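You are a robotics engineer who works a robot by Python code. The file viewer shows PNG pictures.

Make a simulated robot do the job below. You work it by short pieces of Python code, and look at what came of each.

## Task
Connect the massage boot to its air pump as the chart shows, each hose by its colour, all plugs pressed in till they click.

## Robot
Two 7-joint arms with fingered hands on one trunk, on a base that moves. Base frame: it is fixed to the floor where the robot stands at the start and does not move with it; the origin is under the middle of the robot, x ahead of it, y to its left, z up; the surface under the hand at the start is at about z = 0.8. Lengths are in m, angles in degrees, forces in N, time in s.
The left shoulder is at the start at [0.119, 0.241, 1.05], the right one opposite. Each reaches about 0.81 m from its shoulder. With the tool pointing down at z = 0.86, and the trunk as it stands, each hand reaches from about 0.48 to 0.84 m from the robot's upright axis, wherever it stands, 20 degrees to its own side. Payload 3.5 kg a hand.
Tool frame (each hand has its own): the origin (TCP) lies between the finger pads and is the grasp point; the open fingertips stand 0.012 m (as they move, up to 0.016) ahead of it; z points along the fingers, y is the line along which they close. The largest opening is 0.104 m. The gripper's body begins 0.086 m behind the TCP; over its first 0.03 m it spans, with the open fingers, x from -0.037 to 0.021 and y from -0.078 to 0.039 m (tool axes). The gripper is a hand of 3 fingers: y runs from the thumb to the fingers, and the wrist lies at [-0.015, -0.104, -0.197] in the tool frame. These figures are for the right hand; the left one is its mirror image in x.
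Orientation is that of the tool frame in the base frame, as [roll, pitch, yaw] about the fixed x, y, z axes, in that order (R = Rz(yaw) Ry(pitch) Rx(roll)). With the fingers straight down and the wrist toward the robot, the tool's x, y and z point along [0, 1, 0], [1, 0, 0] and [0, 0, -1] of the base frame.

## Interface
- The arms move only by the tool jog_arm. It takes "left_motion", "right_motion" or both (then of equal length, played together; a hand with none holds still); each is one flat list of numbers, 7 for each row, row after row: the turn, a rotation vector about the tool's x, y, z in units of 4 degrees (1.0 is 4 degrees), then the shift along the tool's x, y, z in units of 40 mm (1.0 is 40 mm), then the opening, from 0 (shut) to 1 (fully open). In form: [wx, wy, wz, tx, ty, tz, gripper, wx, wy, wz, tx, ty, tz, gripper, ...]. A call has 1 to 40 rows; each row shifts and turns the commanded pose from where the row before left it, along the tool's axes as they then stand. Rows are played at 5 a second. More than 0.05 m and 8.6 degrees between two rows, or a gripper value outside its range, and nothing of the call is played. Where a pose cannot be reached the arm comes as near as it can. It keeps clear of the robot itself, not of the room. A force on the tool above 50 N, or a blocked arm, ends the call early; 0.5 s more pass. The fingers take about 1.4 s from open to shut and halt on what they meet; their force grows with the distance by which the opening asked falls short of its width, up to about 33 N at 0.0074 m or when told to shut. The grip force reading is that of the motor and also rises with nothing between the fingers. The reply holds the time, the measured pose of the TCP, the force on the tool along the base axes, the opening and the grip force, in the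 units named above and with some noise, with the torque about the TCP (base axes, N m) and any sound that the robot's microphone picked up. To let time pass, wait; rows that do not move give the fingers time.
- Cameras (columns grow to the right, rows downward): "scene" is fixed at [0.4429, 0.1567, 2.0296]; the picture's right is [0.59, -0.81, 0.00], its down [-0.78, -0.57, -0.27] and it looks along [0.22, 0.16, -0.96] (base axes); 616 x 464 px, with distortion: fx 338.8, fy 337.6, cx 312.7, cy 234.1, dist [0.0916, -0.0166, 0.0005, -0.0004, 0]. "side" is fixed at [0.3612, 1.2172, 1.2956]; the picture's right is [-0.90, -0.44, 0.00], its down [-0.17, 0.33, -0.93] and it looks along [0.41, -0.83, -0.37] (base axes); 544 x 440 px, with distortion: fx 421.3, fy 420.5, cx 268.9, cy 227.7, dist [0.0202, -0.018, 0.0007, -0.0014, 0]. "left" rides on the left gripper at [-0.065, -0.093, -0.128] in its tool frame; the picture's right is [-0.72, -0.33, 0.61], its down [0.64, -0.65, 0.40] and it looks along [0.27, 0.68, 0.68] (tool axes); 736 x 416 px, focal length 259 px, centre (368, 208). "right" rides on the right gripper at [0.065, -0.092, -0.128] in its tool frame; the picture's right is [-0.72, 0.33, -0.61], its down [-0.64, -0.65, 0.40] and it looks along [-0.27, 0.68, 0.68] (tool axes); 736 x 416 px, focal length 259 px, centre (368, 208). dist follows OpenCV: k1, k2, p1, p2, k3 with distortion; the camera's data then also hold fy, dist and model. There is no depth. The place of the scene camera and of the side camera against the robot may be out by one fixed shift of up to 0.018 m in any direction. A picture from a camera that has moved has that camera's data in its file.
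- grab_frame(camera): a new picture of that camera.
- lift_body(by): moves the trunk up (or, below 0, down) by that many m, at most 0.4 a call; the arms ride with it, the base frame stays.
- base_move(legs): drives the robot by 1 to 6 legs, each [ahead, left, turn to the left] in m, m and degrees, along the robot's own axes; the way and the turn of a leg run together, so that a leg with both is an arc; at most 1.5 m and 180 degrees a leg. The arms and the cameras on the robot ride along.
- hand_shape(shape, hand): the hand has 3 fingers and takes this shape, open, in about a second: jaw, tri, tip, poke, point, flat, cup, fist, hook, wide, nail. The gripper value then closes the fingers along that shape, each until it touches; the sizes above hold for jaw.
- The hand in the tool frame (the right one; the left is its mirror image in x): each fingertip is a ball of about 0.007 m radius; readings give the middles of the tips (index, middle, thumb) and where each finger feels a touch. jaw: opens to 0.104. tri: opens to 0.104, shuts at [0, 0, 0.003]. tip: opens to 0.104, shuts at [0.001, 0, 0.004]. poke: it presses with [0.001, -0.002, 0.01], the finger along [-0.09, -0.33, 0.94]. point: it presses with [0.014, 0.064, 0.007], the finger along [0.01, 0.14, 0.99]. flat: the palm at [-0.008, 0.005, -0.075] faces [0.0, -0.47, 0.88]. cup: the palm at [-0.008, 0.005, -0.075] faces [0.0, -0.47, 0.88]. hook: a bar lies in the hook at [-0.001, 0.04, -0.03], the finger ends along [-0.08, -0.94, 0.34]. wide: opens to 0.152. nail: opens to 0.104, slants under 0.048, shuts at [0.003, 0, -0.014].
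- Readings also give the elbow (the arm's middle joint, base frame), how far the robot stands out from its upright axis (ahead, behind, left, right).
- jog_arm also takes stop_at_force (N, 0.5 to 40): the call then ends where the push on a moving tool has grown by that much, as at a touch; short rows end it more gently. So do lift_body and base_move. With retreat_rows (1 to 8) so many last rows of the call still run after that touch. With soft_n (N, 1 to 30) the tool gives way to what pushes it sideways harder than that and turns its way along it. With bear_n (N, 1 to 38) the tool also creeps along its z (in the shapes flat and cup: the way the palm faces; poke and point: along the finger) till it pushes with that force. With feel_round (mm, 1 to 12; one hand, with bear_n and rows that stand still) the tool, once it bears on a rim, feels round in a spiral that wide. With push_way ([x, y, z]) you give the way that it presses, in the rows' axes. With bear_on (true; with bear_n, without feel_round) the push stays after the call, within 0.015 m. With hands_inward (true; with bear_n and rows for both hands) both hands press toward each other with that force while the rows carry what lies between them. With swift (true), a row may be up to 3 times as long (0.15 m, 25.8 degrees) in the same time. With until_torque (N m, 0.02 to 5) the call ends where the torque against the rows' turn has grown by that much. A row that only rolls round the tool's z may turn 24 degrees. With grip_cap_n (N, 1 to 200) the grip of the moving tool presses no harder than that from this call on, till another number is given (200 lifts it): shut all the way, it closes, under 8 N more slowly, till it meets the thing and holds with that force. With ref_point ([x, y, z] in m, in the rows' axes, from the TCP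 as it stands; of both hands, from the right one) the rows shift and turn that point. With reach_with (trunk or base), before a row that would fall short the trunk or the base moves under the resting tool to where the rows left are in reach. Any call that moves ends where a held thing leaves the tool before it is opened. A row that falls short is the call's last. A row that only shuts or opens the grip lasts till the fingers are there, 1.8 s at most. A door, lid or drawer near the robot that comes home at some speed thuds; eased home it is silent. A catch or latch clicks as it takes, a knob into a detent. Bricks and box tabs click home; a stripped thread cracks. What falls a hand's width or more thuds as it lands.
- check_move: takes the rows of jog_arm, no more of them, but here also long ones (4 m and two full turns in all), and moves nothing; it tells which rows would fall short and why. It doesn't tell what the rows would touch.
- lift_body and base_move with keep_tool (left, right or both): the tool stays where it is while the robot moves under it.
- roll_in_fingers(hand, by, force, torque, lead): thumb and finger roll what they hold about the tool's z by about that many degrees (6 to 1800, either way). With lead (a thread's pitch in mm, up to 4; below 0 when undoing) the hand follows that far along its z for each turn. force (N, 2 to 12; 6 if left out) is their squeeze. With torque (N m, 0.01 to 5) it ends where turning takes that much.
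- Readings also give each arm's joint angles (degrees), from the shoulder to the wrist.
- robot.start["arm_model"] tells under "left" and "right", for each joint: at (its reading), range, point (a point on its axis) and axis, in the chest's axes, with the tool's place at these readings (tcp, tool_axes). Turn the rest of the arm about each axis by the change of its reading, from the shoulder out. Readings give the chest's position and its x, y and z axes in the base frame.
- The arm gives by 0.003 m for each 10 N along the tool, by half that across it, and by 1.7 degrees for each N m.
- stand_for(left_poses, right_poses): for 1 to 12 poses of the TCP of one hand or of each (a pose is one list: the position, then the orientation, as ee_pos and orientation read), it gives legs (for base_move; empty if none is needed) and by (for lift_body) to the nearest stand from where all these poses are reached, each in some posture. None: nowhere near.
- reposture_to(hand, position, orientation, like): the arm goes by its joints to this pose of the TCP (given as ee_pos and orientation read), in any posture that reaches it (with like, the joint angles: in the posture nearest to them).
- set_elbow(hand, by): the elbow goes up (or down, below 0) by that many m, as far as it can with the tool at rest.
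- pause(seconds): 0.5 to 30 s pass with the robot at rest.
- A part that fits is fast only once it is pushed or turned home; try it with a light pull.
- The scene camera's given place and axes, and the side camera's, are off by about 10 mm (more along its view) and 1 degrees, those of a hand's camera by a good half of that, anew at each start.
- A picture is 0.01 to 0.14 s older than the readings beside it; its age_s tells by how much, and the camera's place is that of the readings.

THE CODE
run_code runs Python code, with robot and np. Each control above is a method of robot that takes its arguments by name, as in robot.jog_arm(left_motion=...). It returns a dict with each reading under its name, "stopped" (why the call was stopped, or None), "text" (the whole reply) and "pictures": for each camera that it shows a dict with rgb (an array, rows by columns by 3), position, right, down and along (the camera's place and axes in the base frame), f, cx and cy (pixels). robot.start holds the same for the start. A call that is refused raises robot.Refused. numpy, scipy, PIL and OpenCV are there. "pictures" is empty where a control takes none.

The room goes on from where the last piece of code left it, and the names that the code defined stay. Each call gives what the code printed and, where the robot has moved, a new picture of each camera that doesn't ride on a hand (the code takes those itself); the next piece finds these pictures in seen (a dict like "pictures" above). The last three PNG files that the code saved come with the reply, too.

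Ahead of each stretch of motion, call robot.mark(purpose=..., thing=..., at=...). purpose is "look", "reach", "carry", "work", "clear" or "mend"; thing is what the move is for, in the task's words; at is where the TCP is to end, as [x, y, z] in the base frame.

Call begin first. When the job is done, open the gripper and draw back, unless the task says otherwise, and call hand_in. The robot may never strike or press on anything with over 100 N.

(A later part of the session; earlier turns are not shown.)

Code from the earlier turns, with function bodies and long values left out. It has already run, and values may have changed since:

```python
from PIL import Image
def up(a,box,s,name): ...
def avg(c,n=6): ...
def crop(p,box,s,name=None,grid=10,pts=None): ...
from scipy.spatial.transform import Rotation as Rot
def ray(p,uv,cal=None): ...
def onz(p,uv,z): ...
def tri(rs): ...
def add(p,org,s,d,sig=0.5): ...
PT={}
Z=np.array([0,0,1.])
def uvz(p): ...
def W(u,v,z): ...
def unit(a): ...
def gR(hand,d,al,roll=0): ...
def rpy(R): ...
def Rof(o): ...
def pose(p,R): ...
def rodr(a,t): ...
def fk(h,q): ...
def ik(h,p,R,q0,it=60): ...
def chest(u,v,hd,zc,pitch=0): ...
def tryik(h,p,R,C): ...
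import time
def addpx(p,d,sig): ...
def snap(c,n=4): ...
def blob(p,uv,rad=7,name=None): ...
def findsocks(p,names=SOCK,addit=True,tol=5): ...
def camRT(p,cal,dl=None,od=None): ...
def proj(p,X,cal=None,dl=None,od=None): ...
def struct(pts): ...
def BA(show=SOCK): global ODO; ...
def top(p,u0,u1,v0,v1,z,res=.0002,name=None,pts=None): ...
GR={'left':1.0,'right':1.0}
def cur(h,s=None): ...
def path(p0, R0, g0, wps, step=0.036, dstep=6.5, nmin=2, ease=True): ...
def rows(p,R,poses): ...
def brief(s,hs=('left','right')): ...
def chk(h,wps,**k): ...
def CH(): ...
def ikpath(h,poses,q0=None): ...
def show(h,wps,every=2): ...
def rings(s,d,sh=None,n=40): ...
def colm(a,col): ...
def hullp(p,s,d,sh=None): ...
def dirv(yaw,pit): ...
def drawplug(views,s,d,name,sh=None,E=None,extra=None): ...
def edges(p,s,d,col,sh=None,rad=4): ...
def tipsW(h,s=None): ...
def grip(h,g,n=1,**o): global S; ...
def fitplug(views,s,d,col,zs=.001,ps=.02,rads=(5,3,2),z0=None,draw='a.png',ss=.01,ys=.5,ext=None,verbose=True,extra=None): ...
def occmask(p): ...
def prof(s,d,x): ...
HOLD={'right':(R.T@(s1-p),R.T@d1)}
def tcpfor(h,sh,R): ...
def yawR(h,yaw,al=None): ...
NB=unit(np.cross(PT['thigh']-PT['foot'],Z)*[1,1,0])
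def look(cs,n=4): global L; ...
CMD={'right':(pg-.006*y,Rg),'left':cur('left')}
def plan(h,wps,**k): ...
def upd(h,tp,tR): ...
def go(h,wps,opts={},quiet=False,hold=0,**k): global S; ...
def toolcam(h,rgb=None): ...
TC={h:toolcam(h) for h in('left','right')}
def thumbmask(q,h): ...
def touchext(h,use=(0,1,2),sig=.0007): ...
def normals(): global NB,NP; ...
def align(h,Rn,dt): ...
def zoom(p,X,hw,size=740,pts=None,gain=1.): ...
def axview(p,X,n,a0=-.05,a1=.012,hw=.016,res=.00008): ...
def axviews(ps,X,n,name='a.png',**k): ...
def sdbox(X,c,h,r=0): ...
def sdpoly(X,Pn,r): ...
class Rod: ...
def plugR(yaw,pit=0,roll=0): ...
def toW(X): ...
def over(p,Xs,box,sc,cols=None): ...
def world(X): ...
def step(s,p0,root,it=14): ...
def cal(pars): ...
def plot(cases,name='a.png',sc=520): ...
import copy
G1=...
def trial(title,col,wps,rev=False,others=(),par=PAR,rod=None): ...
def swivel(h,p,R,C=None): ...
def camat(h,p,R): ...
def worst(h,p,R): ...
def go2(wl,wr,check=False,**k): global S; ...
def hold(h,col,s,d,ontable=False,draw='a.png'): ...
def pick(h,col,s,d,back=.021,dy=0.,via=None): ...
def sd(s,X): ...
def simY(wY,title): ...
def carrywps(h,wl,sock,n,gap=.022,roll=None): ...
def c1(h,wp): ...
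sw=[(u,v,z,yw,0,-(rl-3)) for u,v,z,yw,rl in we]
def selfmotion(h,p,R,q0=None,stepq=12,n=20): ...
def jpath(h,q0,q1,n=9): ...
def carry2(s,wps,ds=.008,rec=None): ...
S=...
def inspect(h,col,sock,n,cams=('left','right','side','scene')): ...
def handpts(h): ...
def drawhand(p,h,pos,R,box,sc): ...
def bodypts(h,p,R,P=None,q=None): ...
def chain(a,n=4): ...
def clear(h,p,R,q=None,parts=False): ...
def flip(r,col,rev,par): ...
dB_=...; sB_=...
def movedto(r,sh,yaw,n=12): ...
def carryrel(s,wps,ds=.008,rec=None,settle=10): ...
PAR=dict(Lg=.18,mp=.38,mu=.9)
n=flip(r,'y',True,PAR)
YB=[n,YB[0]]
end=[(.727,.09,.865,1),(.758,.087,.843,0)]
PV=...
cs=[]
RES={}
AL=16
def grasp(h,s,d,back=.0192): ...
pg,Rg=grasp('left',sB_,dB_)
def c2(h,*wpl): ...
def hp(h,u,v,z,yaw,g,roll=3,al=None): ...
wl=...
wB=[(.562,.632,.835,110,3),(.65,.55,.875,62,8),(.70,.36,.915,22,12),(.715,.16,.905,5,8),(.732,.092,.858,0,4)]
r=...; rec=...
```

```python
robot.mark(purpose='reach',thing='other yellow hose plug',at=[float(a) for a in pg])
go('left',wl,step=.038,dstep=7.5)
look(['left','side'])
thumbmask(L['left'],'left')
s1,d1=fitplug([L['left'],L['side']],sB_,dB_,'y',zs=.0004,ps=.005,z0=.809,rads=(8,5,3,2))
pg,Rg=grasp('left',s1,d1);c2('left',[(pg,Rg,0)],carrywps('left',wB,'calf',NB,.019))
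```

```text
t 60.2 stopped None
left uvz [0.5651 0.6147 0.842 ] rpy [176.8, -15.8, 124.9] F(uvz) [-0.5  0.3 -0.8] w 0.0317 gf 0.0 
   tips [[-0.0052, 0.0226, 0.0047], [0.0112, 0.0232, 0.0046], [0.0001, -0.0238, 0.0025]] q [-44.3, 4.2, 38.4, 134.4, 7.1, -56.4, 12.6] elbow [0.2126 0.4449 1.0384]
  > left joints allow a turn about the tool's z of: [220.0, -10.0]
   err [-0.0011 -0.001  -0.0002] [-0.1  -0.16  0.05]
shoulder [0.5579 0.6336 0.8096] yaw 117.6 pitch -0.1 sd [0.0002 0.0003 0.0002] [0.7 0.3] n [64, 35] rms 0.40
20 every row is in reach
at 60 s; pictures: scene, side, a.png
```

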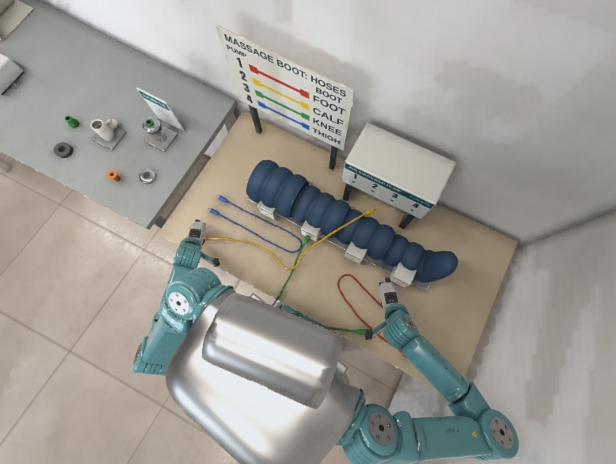

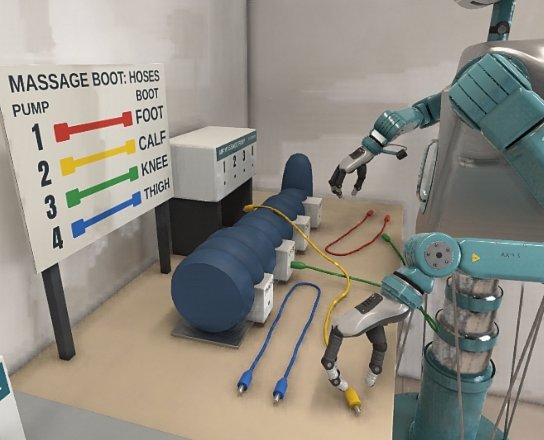

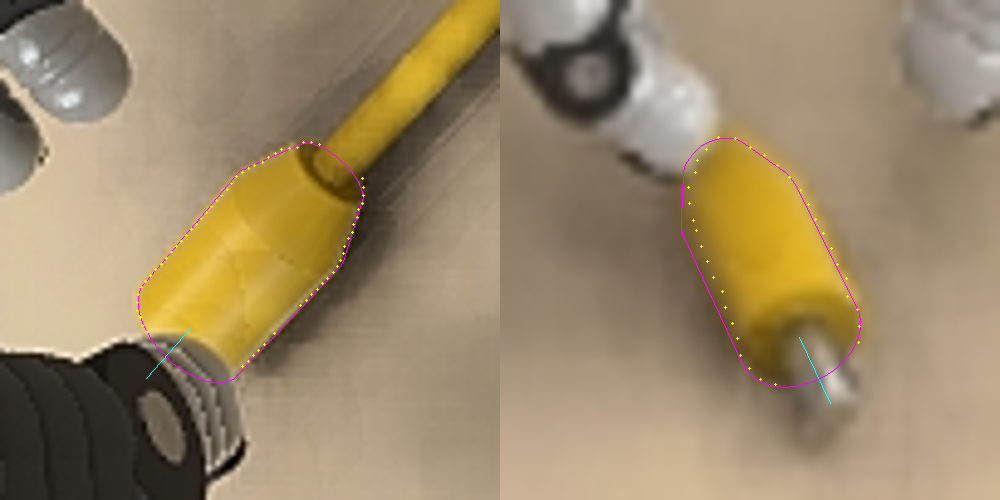

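```python
def hold(h,col,s,d,ontable=False,draw='a.png',verbose=True):
    global HQ
    q=robot.grab_frame(camera=h)['pictures'][h];q['name']=h
    x0=280;sub=dict(rgb=q['rgb'][190:330,x0:460]);occmask(sub);q['occ']=np.zeros(q['rgb'].shape[:2],bool);q['occ'][190:330,x0:460]=sub['occ']
    q['occ'][:int(proj(TC[h],np.array(S[h+'_fingertips'][2]))[0,1]-20)]=False
    # work in the tool's pose that belongs to this picture
    Rt=np.array([q['right'],q['down'],q['along']]).T@np.array([TC[h]['right'],TC[h]['down'],TC[h]['along']]);pt=q['position']-Rt@TC[h]['position']
    p,R=cur(h);q2=camat(h,p,R);q2.update(rgb=q['rgb'],occ=q['occ']);HQ=q2
    if ontable: sg,dg=fitplug([q2],s,d,col,zs=.0004,ps=.015,z0=.809,ss=.003,ys=.08,rads=(6,4,2),ext=touchext(h,(0,1)),draw=draw,verbose=verbose)
    else: sg,dg=fitplug([q2],s,d,col,zs=.001,ss=.001,ps=.05,ys=.05,rads=(4,2),ext=touchext(h),draw=draw,verbose=verbose)
    HOLD[h]=(R.T@(sg-p),R.T@dg);print('hold',HOLD[h],[np.round(prof(sg,dg,t),4) for t in tipsW(h)]);return sg,dg
def pick(h,col,s,d,back=.0192,dy=0.,via=None,cap=12):
    pg,Rg=grasp(h,s,d,back);pg=pg+dy*Rg[:,1]
    go(h,(via or [])+[(pg+.012*Z,Rg,GR[h]),(pg,Rg,GR[h])],step=.012)
    grip(h,0.,grip_cap_n=cap)
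    print('tips z',[round(float(t[2]),4) for t in tipsW(h)])
    return hold(h,col,s+dy*Rg[:,1],unit(d*[1,1,0]),True)
def gap(h,sock,n): p,R=cur(h);return float((PT[sock]-p-R@HOLD[h][0])@n)
def feed(h,col,sock,n,fit=True):
    p,R=cur(h);s0,d0=p+R@HOLD[h][0],R@HOLD[h][1]
    sg,dg=hold(h,col,s0,d0,draw=None) if fit else (s0,d0)
    tip=sg+.015*dg;e=PT[sock]-tip;ga=(PT[sock]-sg)@n;e=e-n*(e@n);print('gap %.4f'%ga,'corr',uvz(e))
    if np.linalg.norm(e)>.006: print('TOO FAR');return False
    c0,Rc=CMD[h];c=np.cross(dg,n);Rn=Rot.from_rotvec(.6*c).as_matrix();c1_=tip+e+Rn@(c0-tip)
    go(h,[(c1_+max(0,ga-.0165)*n,Rn@Rc,0),(c1_+(ga-.006)*n,Rn@Rc,0)],step=.004,opts=dict(stop_at_force=8),ease=False)
    print('gap now %.4f'%gap(h,sock,n));return gap(h,sock,n)<.0105
def press(h,sock,n,more=.0135):
    for k in range(3):
        c0,Rc=CMD[h];go(h,[(c0+(more if k==0 else .003)*n,Rc,0)],step=.004,opts=dict(stop_at_force=24,grip_cap_n=20),ease=False,hold=1)
        print('gap now %.4f'%gap(h,sock,n))
        if 'heard' in S['text']: return True
        if S['stopped'] or abs(np.array(S[h+'_contact_force'])@n)>20: return False
    return False
t0=time.time();sg,dg=pick('left','y',s1,d1);print(time.time()-t0)
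t0=time.time();fitplug([HQ],sg,dg,'y',zs=.001,ss=.001,ps=.05,ys=.05,rads=(4,2),ext=touchext('left'),draw=None);print('fit time',time.time()-t0)
```

```text
t 61.6 stopped None
left uvz [0.5661 0.6162 0.8138] rpy [176.9, -16.0, 126.6] F(uvz) [ 0.1 -0.8  4.3] w 0.0318 gf 0.2 
   tips [[-0.0052, 0.0226, 0.0047], [0.0112, 0.0232, 0.0046], [0.001, -0.0239, 0.0029]] q [-45.8, 9.2, 32.5, 129.3, 0.1, -53.3, 23.8] elbow [0.2137 0.4663 1.0483]
  > left_touch: [-, -, [-0.0029, -0.0273, 0.0122]]
  > left joints allow a turn about the tool's z of: [180.0, -20.0]
   err [-0.0007 -0.0004  0.0016] [ 0.01  0.03 -0.18]
t 62.9 stopped None
left uvz [0.5664 0.6167 0.8142] rpy [176.7, -16.0, 126.7] F(uvz) [-0.   0.5  4.6] w 0.0108 gf 11.9 
   tips [[-0.0061, 0.0107, 0.0036], [0.0119, 0.0114, 0.0034], [0.0003, -0.0173, 0.0027]] q [-45.8, 9.2, 32.5, 129.3, 0.0, -53.1, 23.8] elbow [0.2137 0.4663 1.0483]
  > left_mean force: [-0.53, -0.51, 4.68]
  > left_touch: [[-0.0071, 0.008, 0.0065], [0.0118, 0.0069, 0.005], [0.001, -0.0122, 0.0038]]
  > right_mean force: [-0.03, -0.18, -0.19]
  > left joints allow a turn about the tool's z of: [180.0, -20.0]
tips z [0.8097, 0.8148, 0.8107]
shoulder [0.5561 0.6336 0.8085] yaw 117.3 pitch 0.7 sd [0.0004 0.0005 0.0004] [1.1 0.8] n [41] rms 0.57
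hold (array([ 0.0174, -0.0016,  0.0109]), array([0.9642, 0.0036, 0.2651])) [array([0.0246, 0.0124]), array([0.0073, 0.0142]), array([0.0187, 0.016 ])]
5.728300333023071
shoulder [0.5561 0.6334 0.8085] yaw 117.0 pitch 0.1 sd [0.0005 0.0005 0.0005] [1.5 1.6] n [41] rms 0.76
fit time 0.13457918167114258
at 63 s; pictures: scene, side, a.png
```

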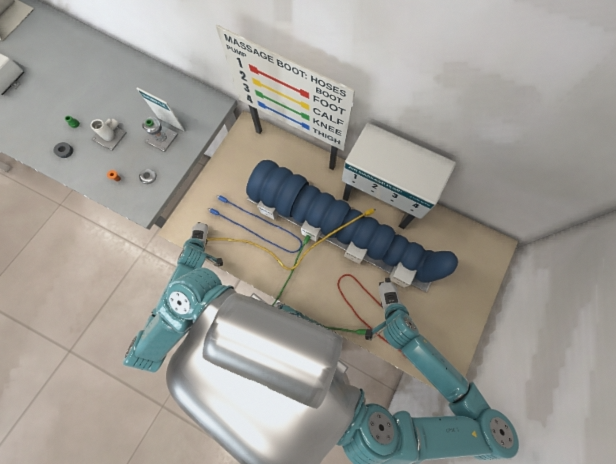

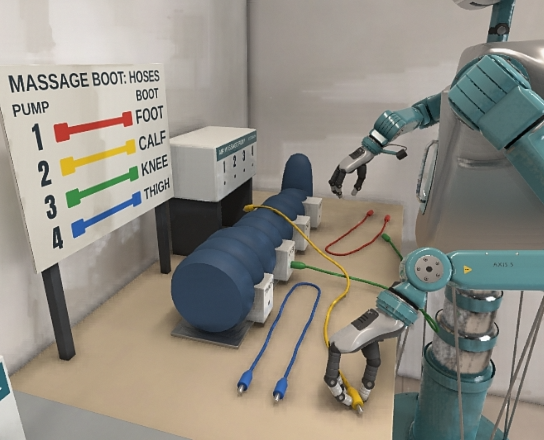

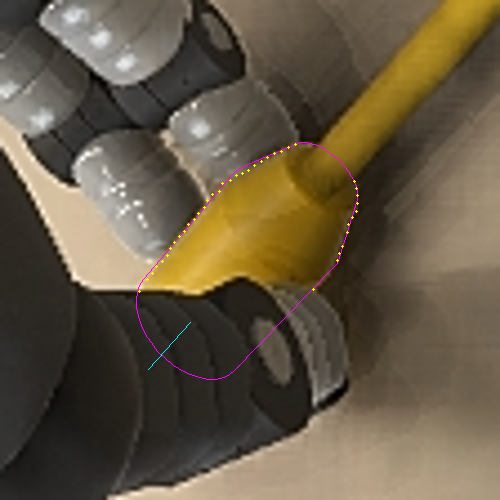

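```python
HOLD['left']=(np.array([.0174,-.002,.0107]),unit([.9625,0,.271]))
wp=carrywps('left',wB,'calf',NB,.020);c1('left',wp)
robot.mark(purpose='carry',thing='yellow hose plug to CALF socket',at=[float(a) for a in wp[-1][0]])
go('left',wp,step=.042,dstep=8,opts=dict(grip_cap_n=9))
if not S['stopped']:
    robot.mark(purpose='work',thing='yellow plug into CALF socket',at=[float(a) for a in wp[-1][0]+.02*NB])
    ok=feed('left','y','calf',NB)
    if ok: ok=press('left','calf',NB)
    print('ok',ok)
look(['left','right','side'],1);axviews([L[c] for c in L],PT['calf'],NB)
```

```text
26 every row is in reach
t 67.8 stopped None
left uvz [0.7181 0.0846 0.8474] rpy [176.8, -15.6, 9.4] F(uvz) [-0.4  0.8  0.4] w 0.0087 gf 6.2 
   tips [[-0.0073, 0.0115, 0.0046], [0.0112, 0.0102, 0.0036], [0.0013, -0.0156, 0.0036]] q [20.7, 16.1, -43.8, 109.7, 33.4, -67.0, -37.4] elbow [0.5243 0.4233 0.9727]
  > left_touch: [[-0.0059, 0.0062, 0.0046], [0.0082, 0.0067, 0.0094], [-0.0007, -0.011, 0.0042]]
  > left joints allow a turn about the tool's z of: [140.0, -50.0]
   err [-0.001  -0.0005 -0.0015] [-0.1   0.09 -0.07]
shoulder [0.7379 0.0866 0.8414] yaw 0.4 pitch -1.3 sd [0.0005 0.0006 0.0008] [1.9 2. ] n [26] rms 0.66
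hold (array([ 0.0175, -0.0023,  0.011 ]), array([ 0.9568, -0.0051,  0.2908])) [array([0.0256, 0.0137]), array([0.0082, 0.0135]), array([0.0175, 0.0136])]
gap 0.0209 corr [-0.      0.0002  0.0021]
t 70.1 stopped None
left uvz [0.7337 0.0856 0.8499] rpy [177.1, -16.3, 9.4] F(uvz) [-1.4 -0.5  0.2] w 0.0083 gf 8.3 
   tips [[-0.0073, 0.0115, 0.0046], [0.0108, 0.0094, 0.0022], [0.0, -0.0168, 0.0036]] q [22.4, 15.9, -43.5, 107.9, 34.3, -66.9, -38.4] elbow [0.5334 0.4219 0.9734]
  > left_touch: [[-0.0059, 0.0079, 0.0045], [0.0055, 0.0056, 0.0107], [-0.002, -0.0103, 0.0043]]
  > left joints allow a turn about the tool's z of: [150.0, -50.0]
   err [0.0004 0.0004 0.0003] [0.24 0.16 0.16]
gap now 0.0052
t 71.4 stopped None
left uvz [0.7443 0.086  0.8501] rpy [177.0, -16.1, 9.2] F(uvz) [-7.8 -0.6  1.2] w 0.0051 gf 19.8 
   tips [[-0.0089, 0.0108, 0.0055], [0.0111, 0.0022, 0.001], [0.002, -0.0123, 0.0019]] q [24.1, 15.5, -43.2, 105.6, 36.0, -66.6, -39.4] elbow [0.5415 0.4167 0.9765]
  > left_touch: [[-0.0082, 0.0084, 0.0056], [0.0171, 0.0029, 0.0018], [0.0004, -0.0077, 0.0034]]
  > left joints allow a turn about the tool's z of: [150.0, -50.0]
   err [-0.0027  0.0006  0.0003] [-0.03  0.25 -0.17]
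gap now -0.0054
t 72.5 stopped None
left uvz [0.7438 0.0839 0.8491] rpy [176.9, -16.1, 9.2] F(uvz) [-12.4  -0.7   0.2] w 0.0053 gf 20.1 
   tips [[-0.0001, 0.0127, 0.0053], [0.0111, 0.0017, 0.0], [-0.005, -0.0122, 0.0028]] q [24.3, 15.4, -43.2, 105.1, 36.3, -66.3, -39.7] elbow [0.5418 0.4177 0.9772]
  > left_touch: [[-0.0015, 0.0086, 0.0045], [0.0152, -0.0001, 0.0037], [-0.0059, -0.0077, 0.0034]]
  > left joints allow a turn about the tool's z of: [150.0, -50.0]
   err [-0.0063 -0.0016 -0.0007] [-0.12  0.23 -0.19]
gap now -0.0049
t 74.0 stopped None
left uvz [0.7442 0.0826 0.8509] rpy [177.0, -15.8, 9.1] F(uvz) [-16.5  -1.1   1.2] w 0.0015 gf 19.9 
   tips [[-0.008, 0.01, 0.005], [0.0099, 0.0014, 0.0007], [0.0067, -0.0089, 0.0008]] q [24.5, 15.4, -43.2, 105.0, 36.6, -66.5, -39.7] elbow [0.543  0.4169 0.9805]
  > left_touch: [[-0.0068, 0.0072, 0.0054], [0.0126, -0.0015, 0.0042], [0.0056, -0.0062, 0.0014]]
  > left joints allow a turn about the tool's z of: [160.0, -50.0]
   err [-0.0088 -0.0029  0.0011] [-0.08  0.54 -0.27]
gap now -0.0052
ok False
at 74 s; pictures: scene, side, a.png
```

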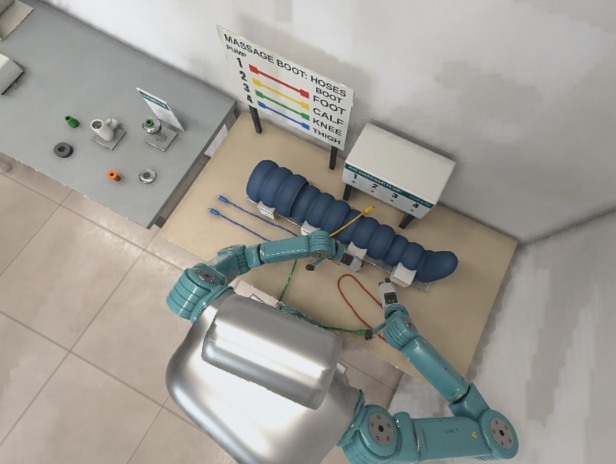

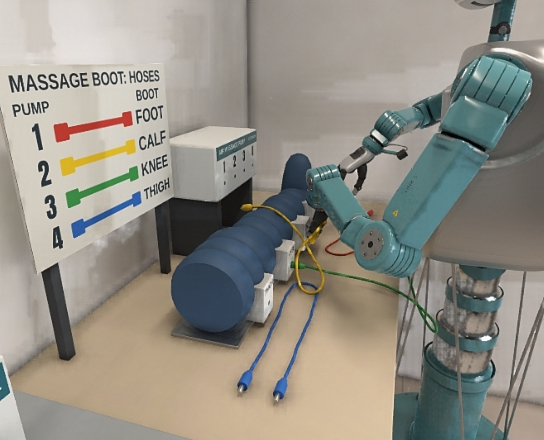

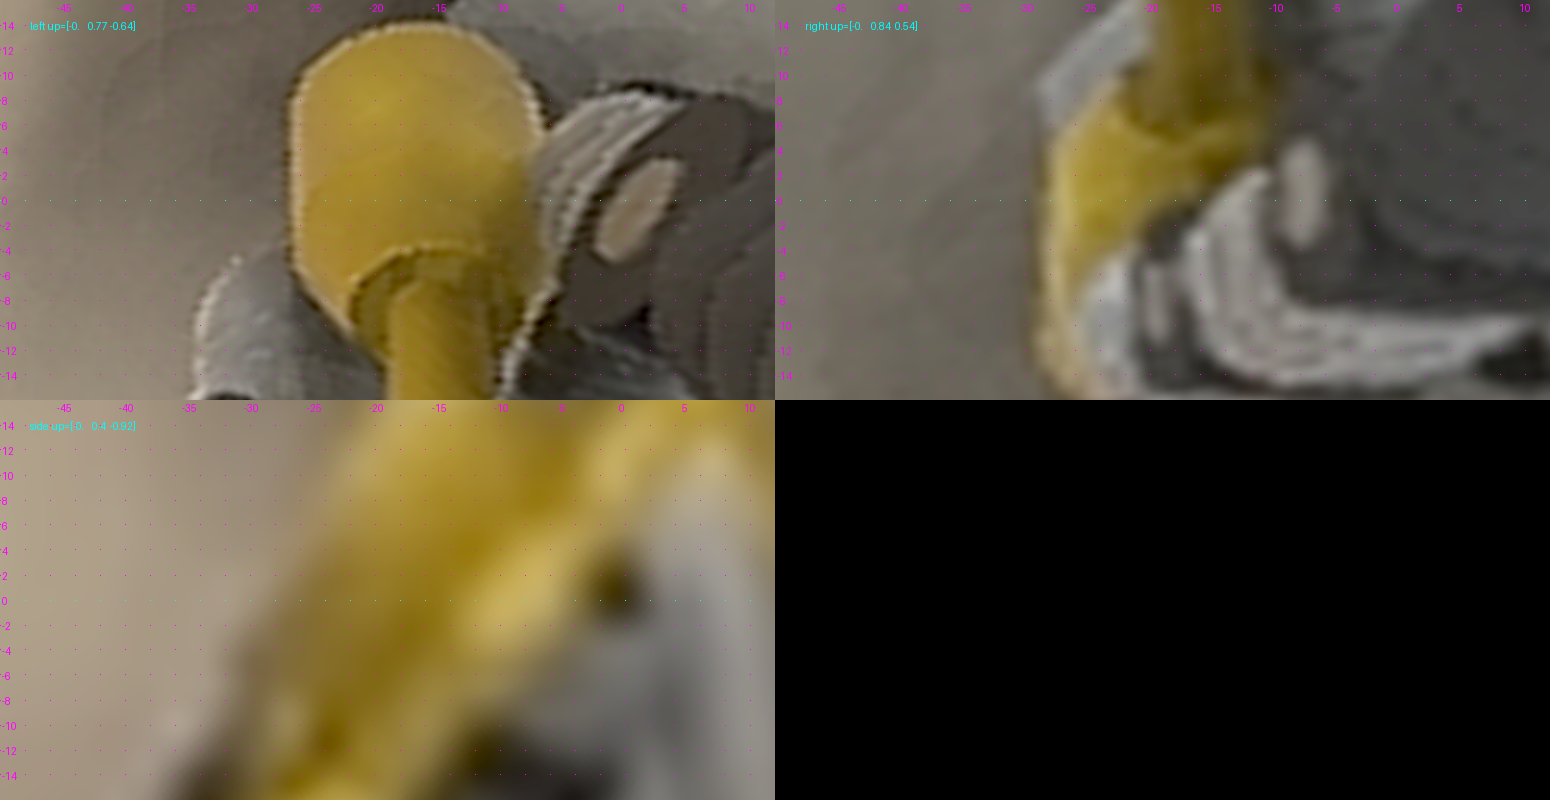

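```python
robot.mark(purpose='mend',thing='yellow hose plug',at=[float(a) for a in cur('left')[0]-.004*NB])
c0,Rc=CMD['left'];go('left',[(cur('left')[0]-.004*NB,Rc,0)],step=.007,ease=False,opts=dict(grip_cap_n=9))
look(['left','right','side','scene'],1)
im=Image.new('RGB',(1800,900));im.paste(crop(HQ,(310,190,450,330),6,pts=None),(0,0));im.paste(crop(L['left'],(310,190,450,330),6),(900,0));im.save('a.png')
crop(L['right'],(200,0,520,200),5,'b.png',grid=20)
im=Image.new('RGB',(1700,900));im.paste(crop(L['side'],(230,180,400,320),5),(0,0));im.paste(crop(L['scene'],(280,185,410,300),6.5),(850,0));im.save('c.png')
```

```text
t 75.1 stopped None
left uvz [0.74   0.0825 0.8514] rpy [177.0, -16.4, 9.5] F(uvz) [ 0.4  0.2 -0.6] w 0.0014 gf 4.6 
   tips [[-0.007, 0.0107, 0.0059], [0.0118, 0.0031, 0.0024], [0.007, -0.0109, 0.0016]] q [23.6, 15.4, -43.6, 106.5, 34.7, -66.7, -38.6] elbow [0.5396 0.4193 0.9805]
  > left_touch: [[-0.0064, 0.0063, 0.0055], [0.006, -0.0004, 0.0067], [0.003, -0.0077, 0.0036]]
  > left joints allow a turn about the tool's z of: [150.0, -50.0]
   err [-0.0002 -0.0001  0.0005] [ 0.02 -0.05  0.13]
at 75 s; pictures: scene, side, a.png, b.png, c.png
```

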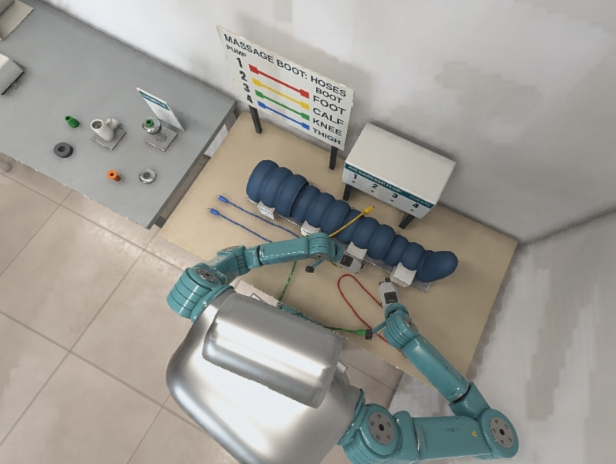

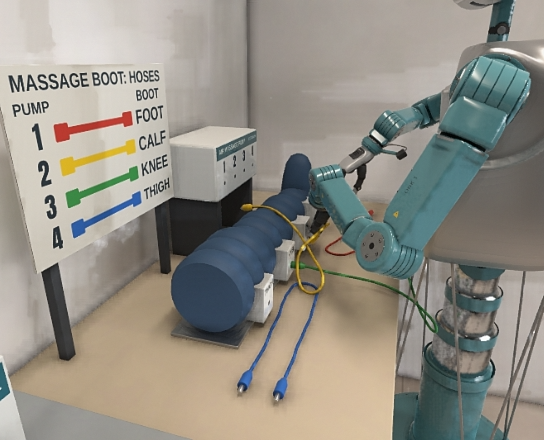

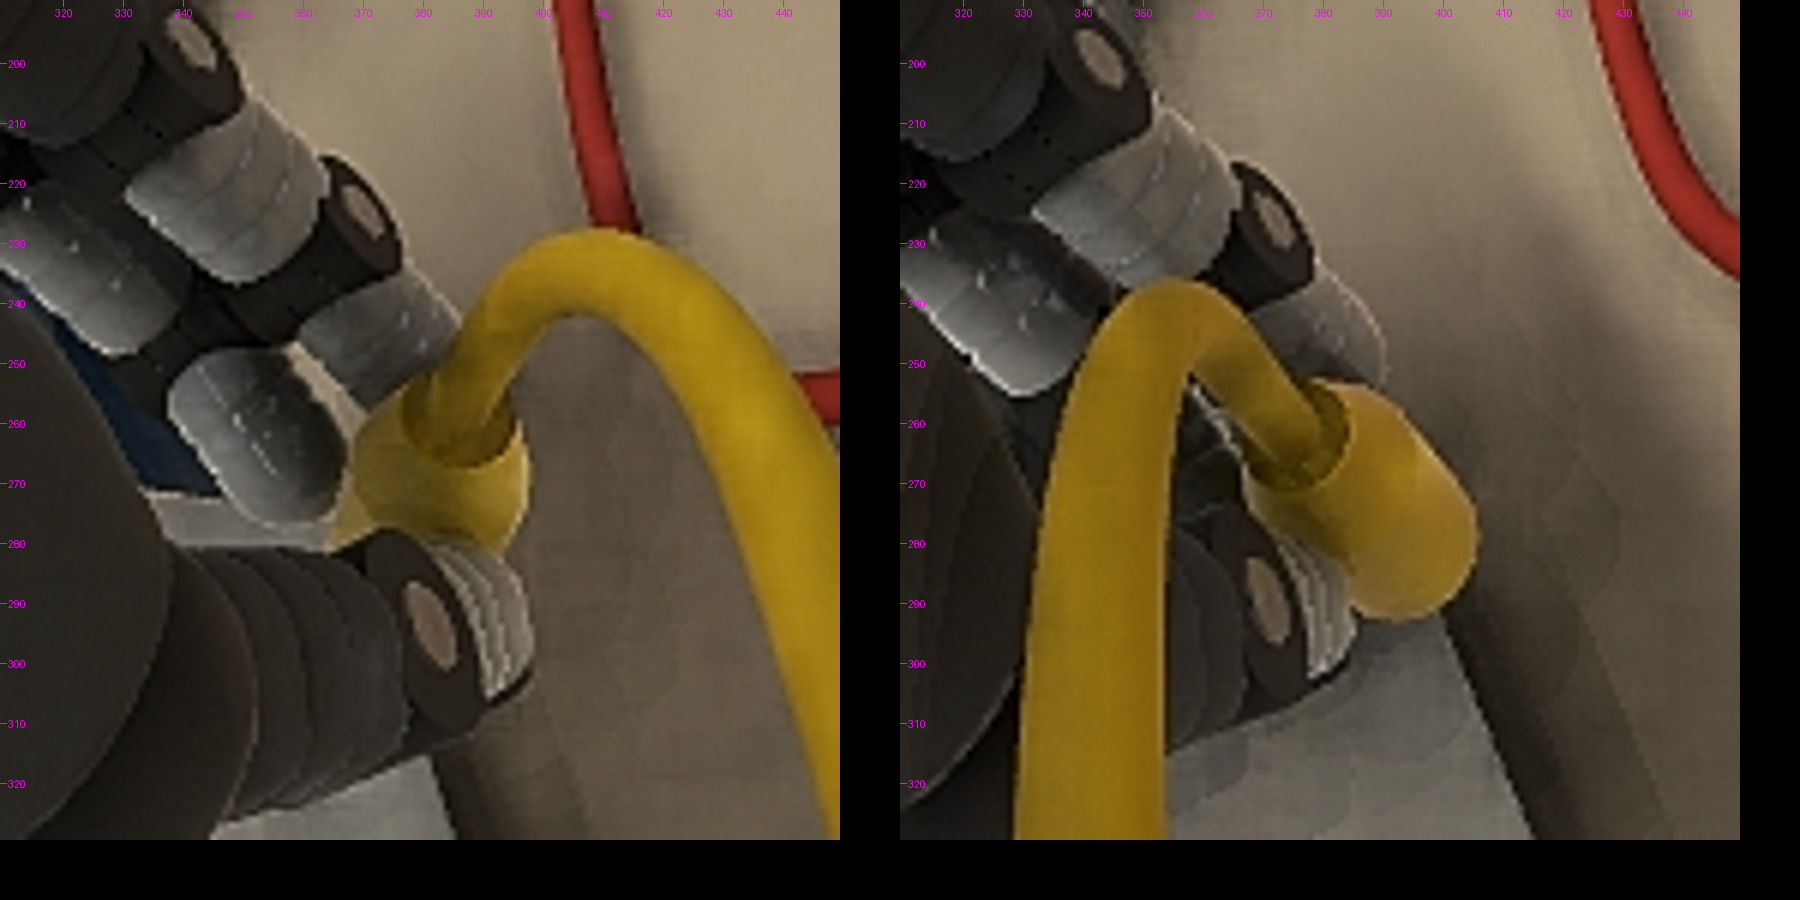

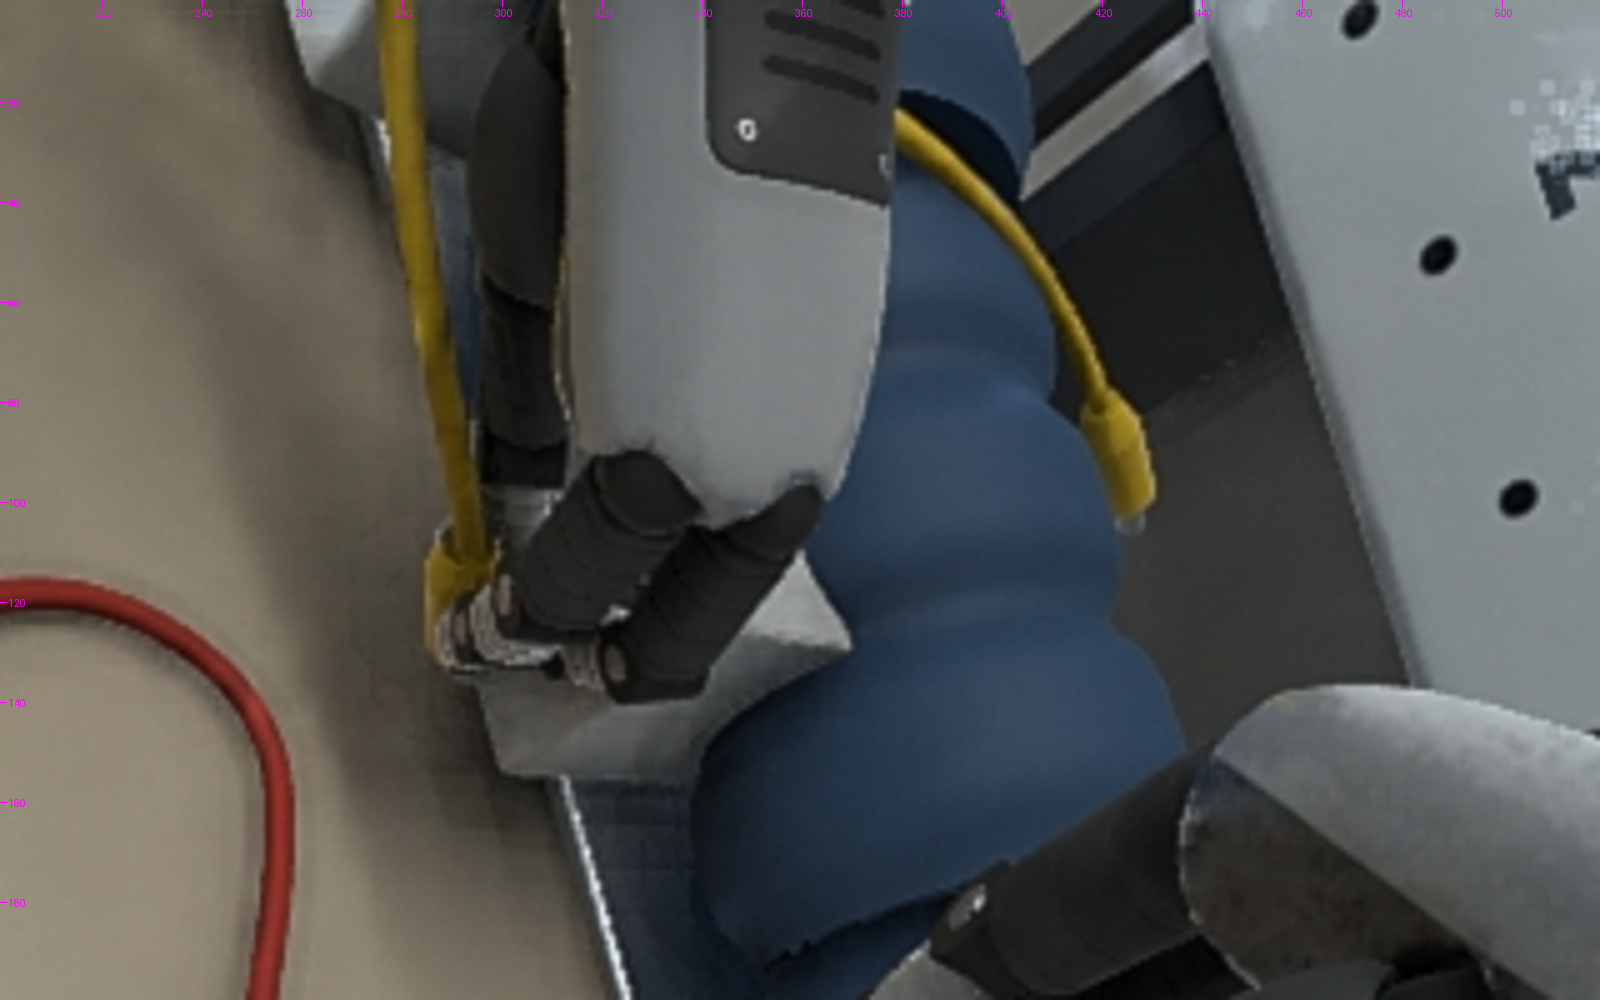

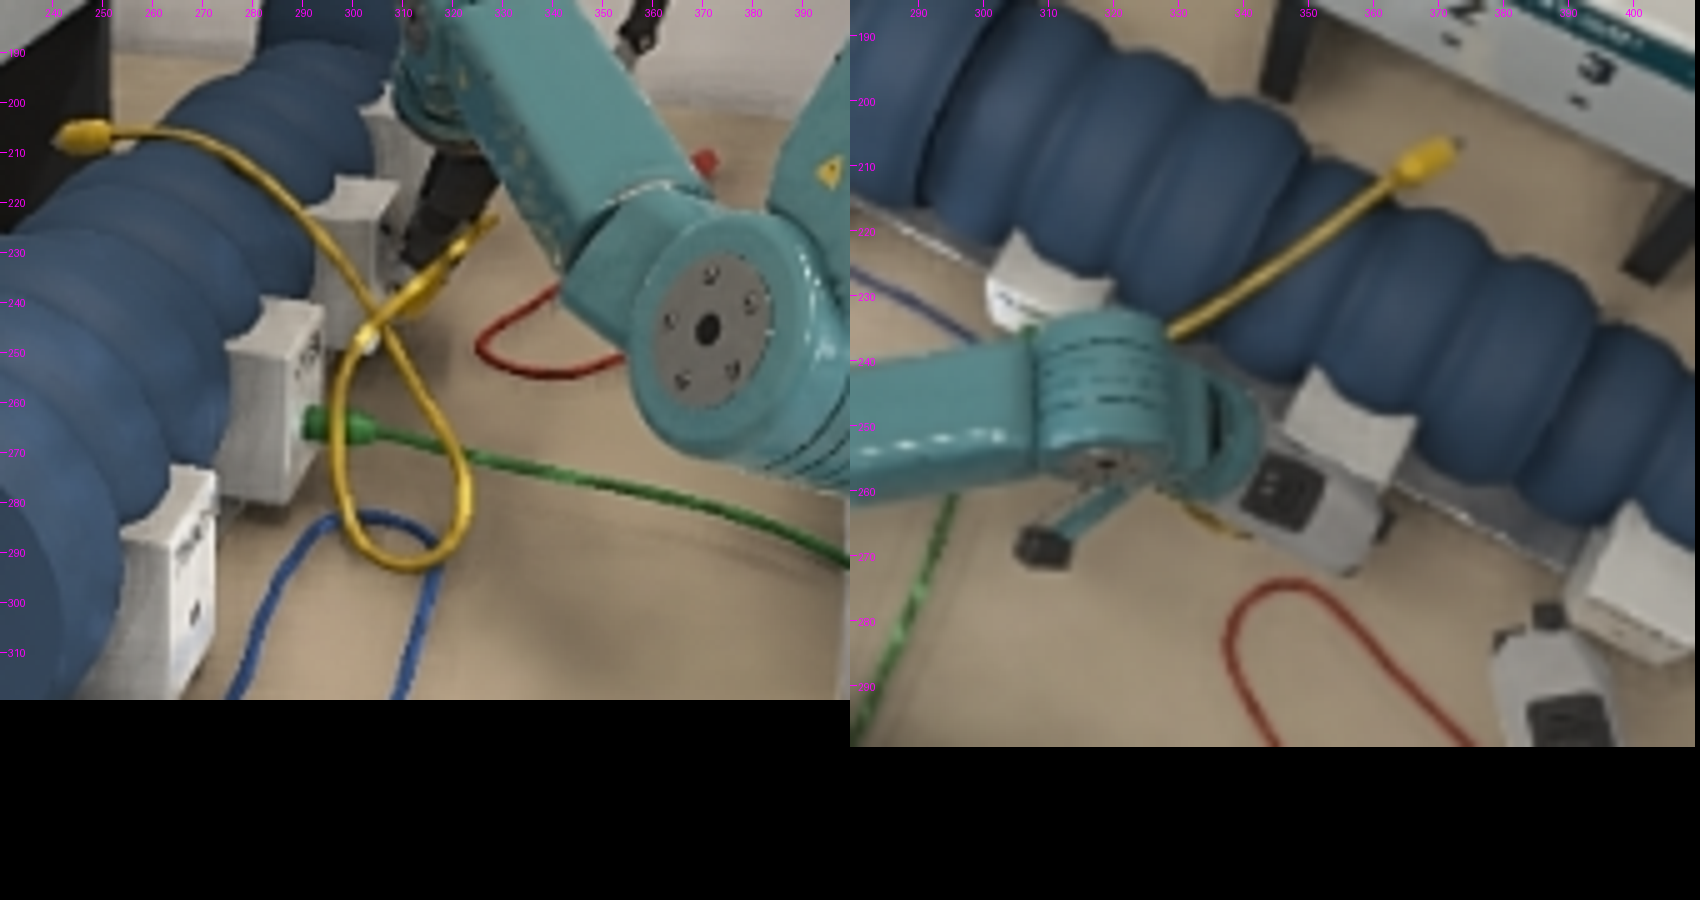

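```python
import inspect
look(['scene','side','left','right'])
top(L['scene'],.42,1.02,-.35,.72,.83,res=.001,name='a.png')
crop(L['side'],(100,120,460,400),3.2,'b.png',grid=20)
im=Image.new('RGB',(1104,1248));im.paste(Image.fromarray(L['left']['rgb']).resize((1104,624),Image.BICUBIC),(0,0));im.paste(Image.fromarray(L['right']['rgb']).resize((1104,624),Image.BICUBIC),(0,624));im.save('c.png')
brief(S)
```

```text
t 75.1 stopped None
left uvz [0.74   0.0825 0.8514] rpy [177.0, -16.4, 9.5] F(uvz) [ 0.4  0.2 -0.6] w 0.0014 gf 4.6 
   tips [[-0.007, 0.0107, 0.0059], [0.0118, 0.0031, 0.0024], [0.007, -0.0109, 0.0016]] q [23.6, 15.4, -43.6, 106.5, 34.7, -66.7, -38.6] elbow [0.5396 0.4193 0.9805]
right uvz [ 0.6785 -0.0651  0.9341] rpy [-179.9, 11.7, 133.3] F(uvz) [-0.4 -0.1 -0.7] w 0.0304 gf 0.1 
   tips [[0.0063, 0.022, 0.0039], [-0.0113, 0.0231, 0.0036], [0.0004, -0.0241, 0.003]] q [59.5, 57.4, -81.6, 138.7, 28.8, -67.2, 39.6] elbow [ 0.4672 -0.3591  1.1475]
  > left_touch: [[-0.0064, 0.0063, 0.0055], [0.006, -0.0004, 0.0067], [0.003, -0.0077, 0.0036]]
  > left joints allow a turn about the tool's z of: [150.0, -50.0]
at 75 s; pictures: a.png, b.png, c.png
```

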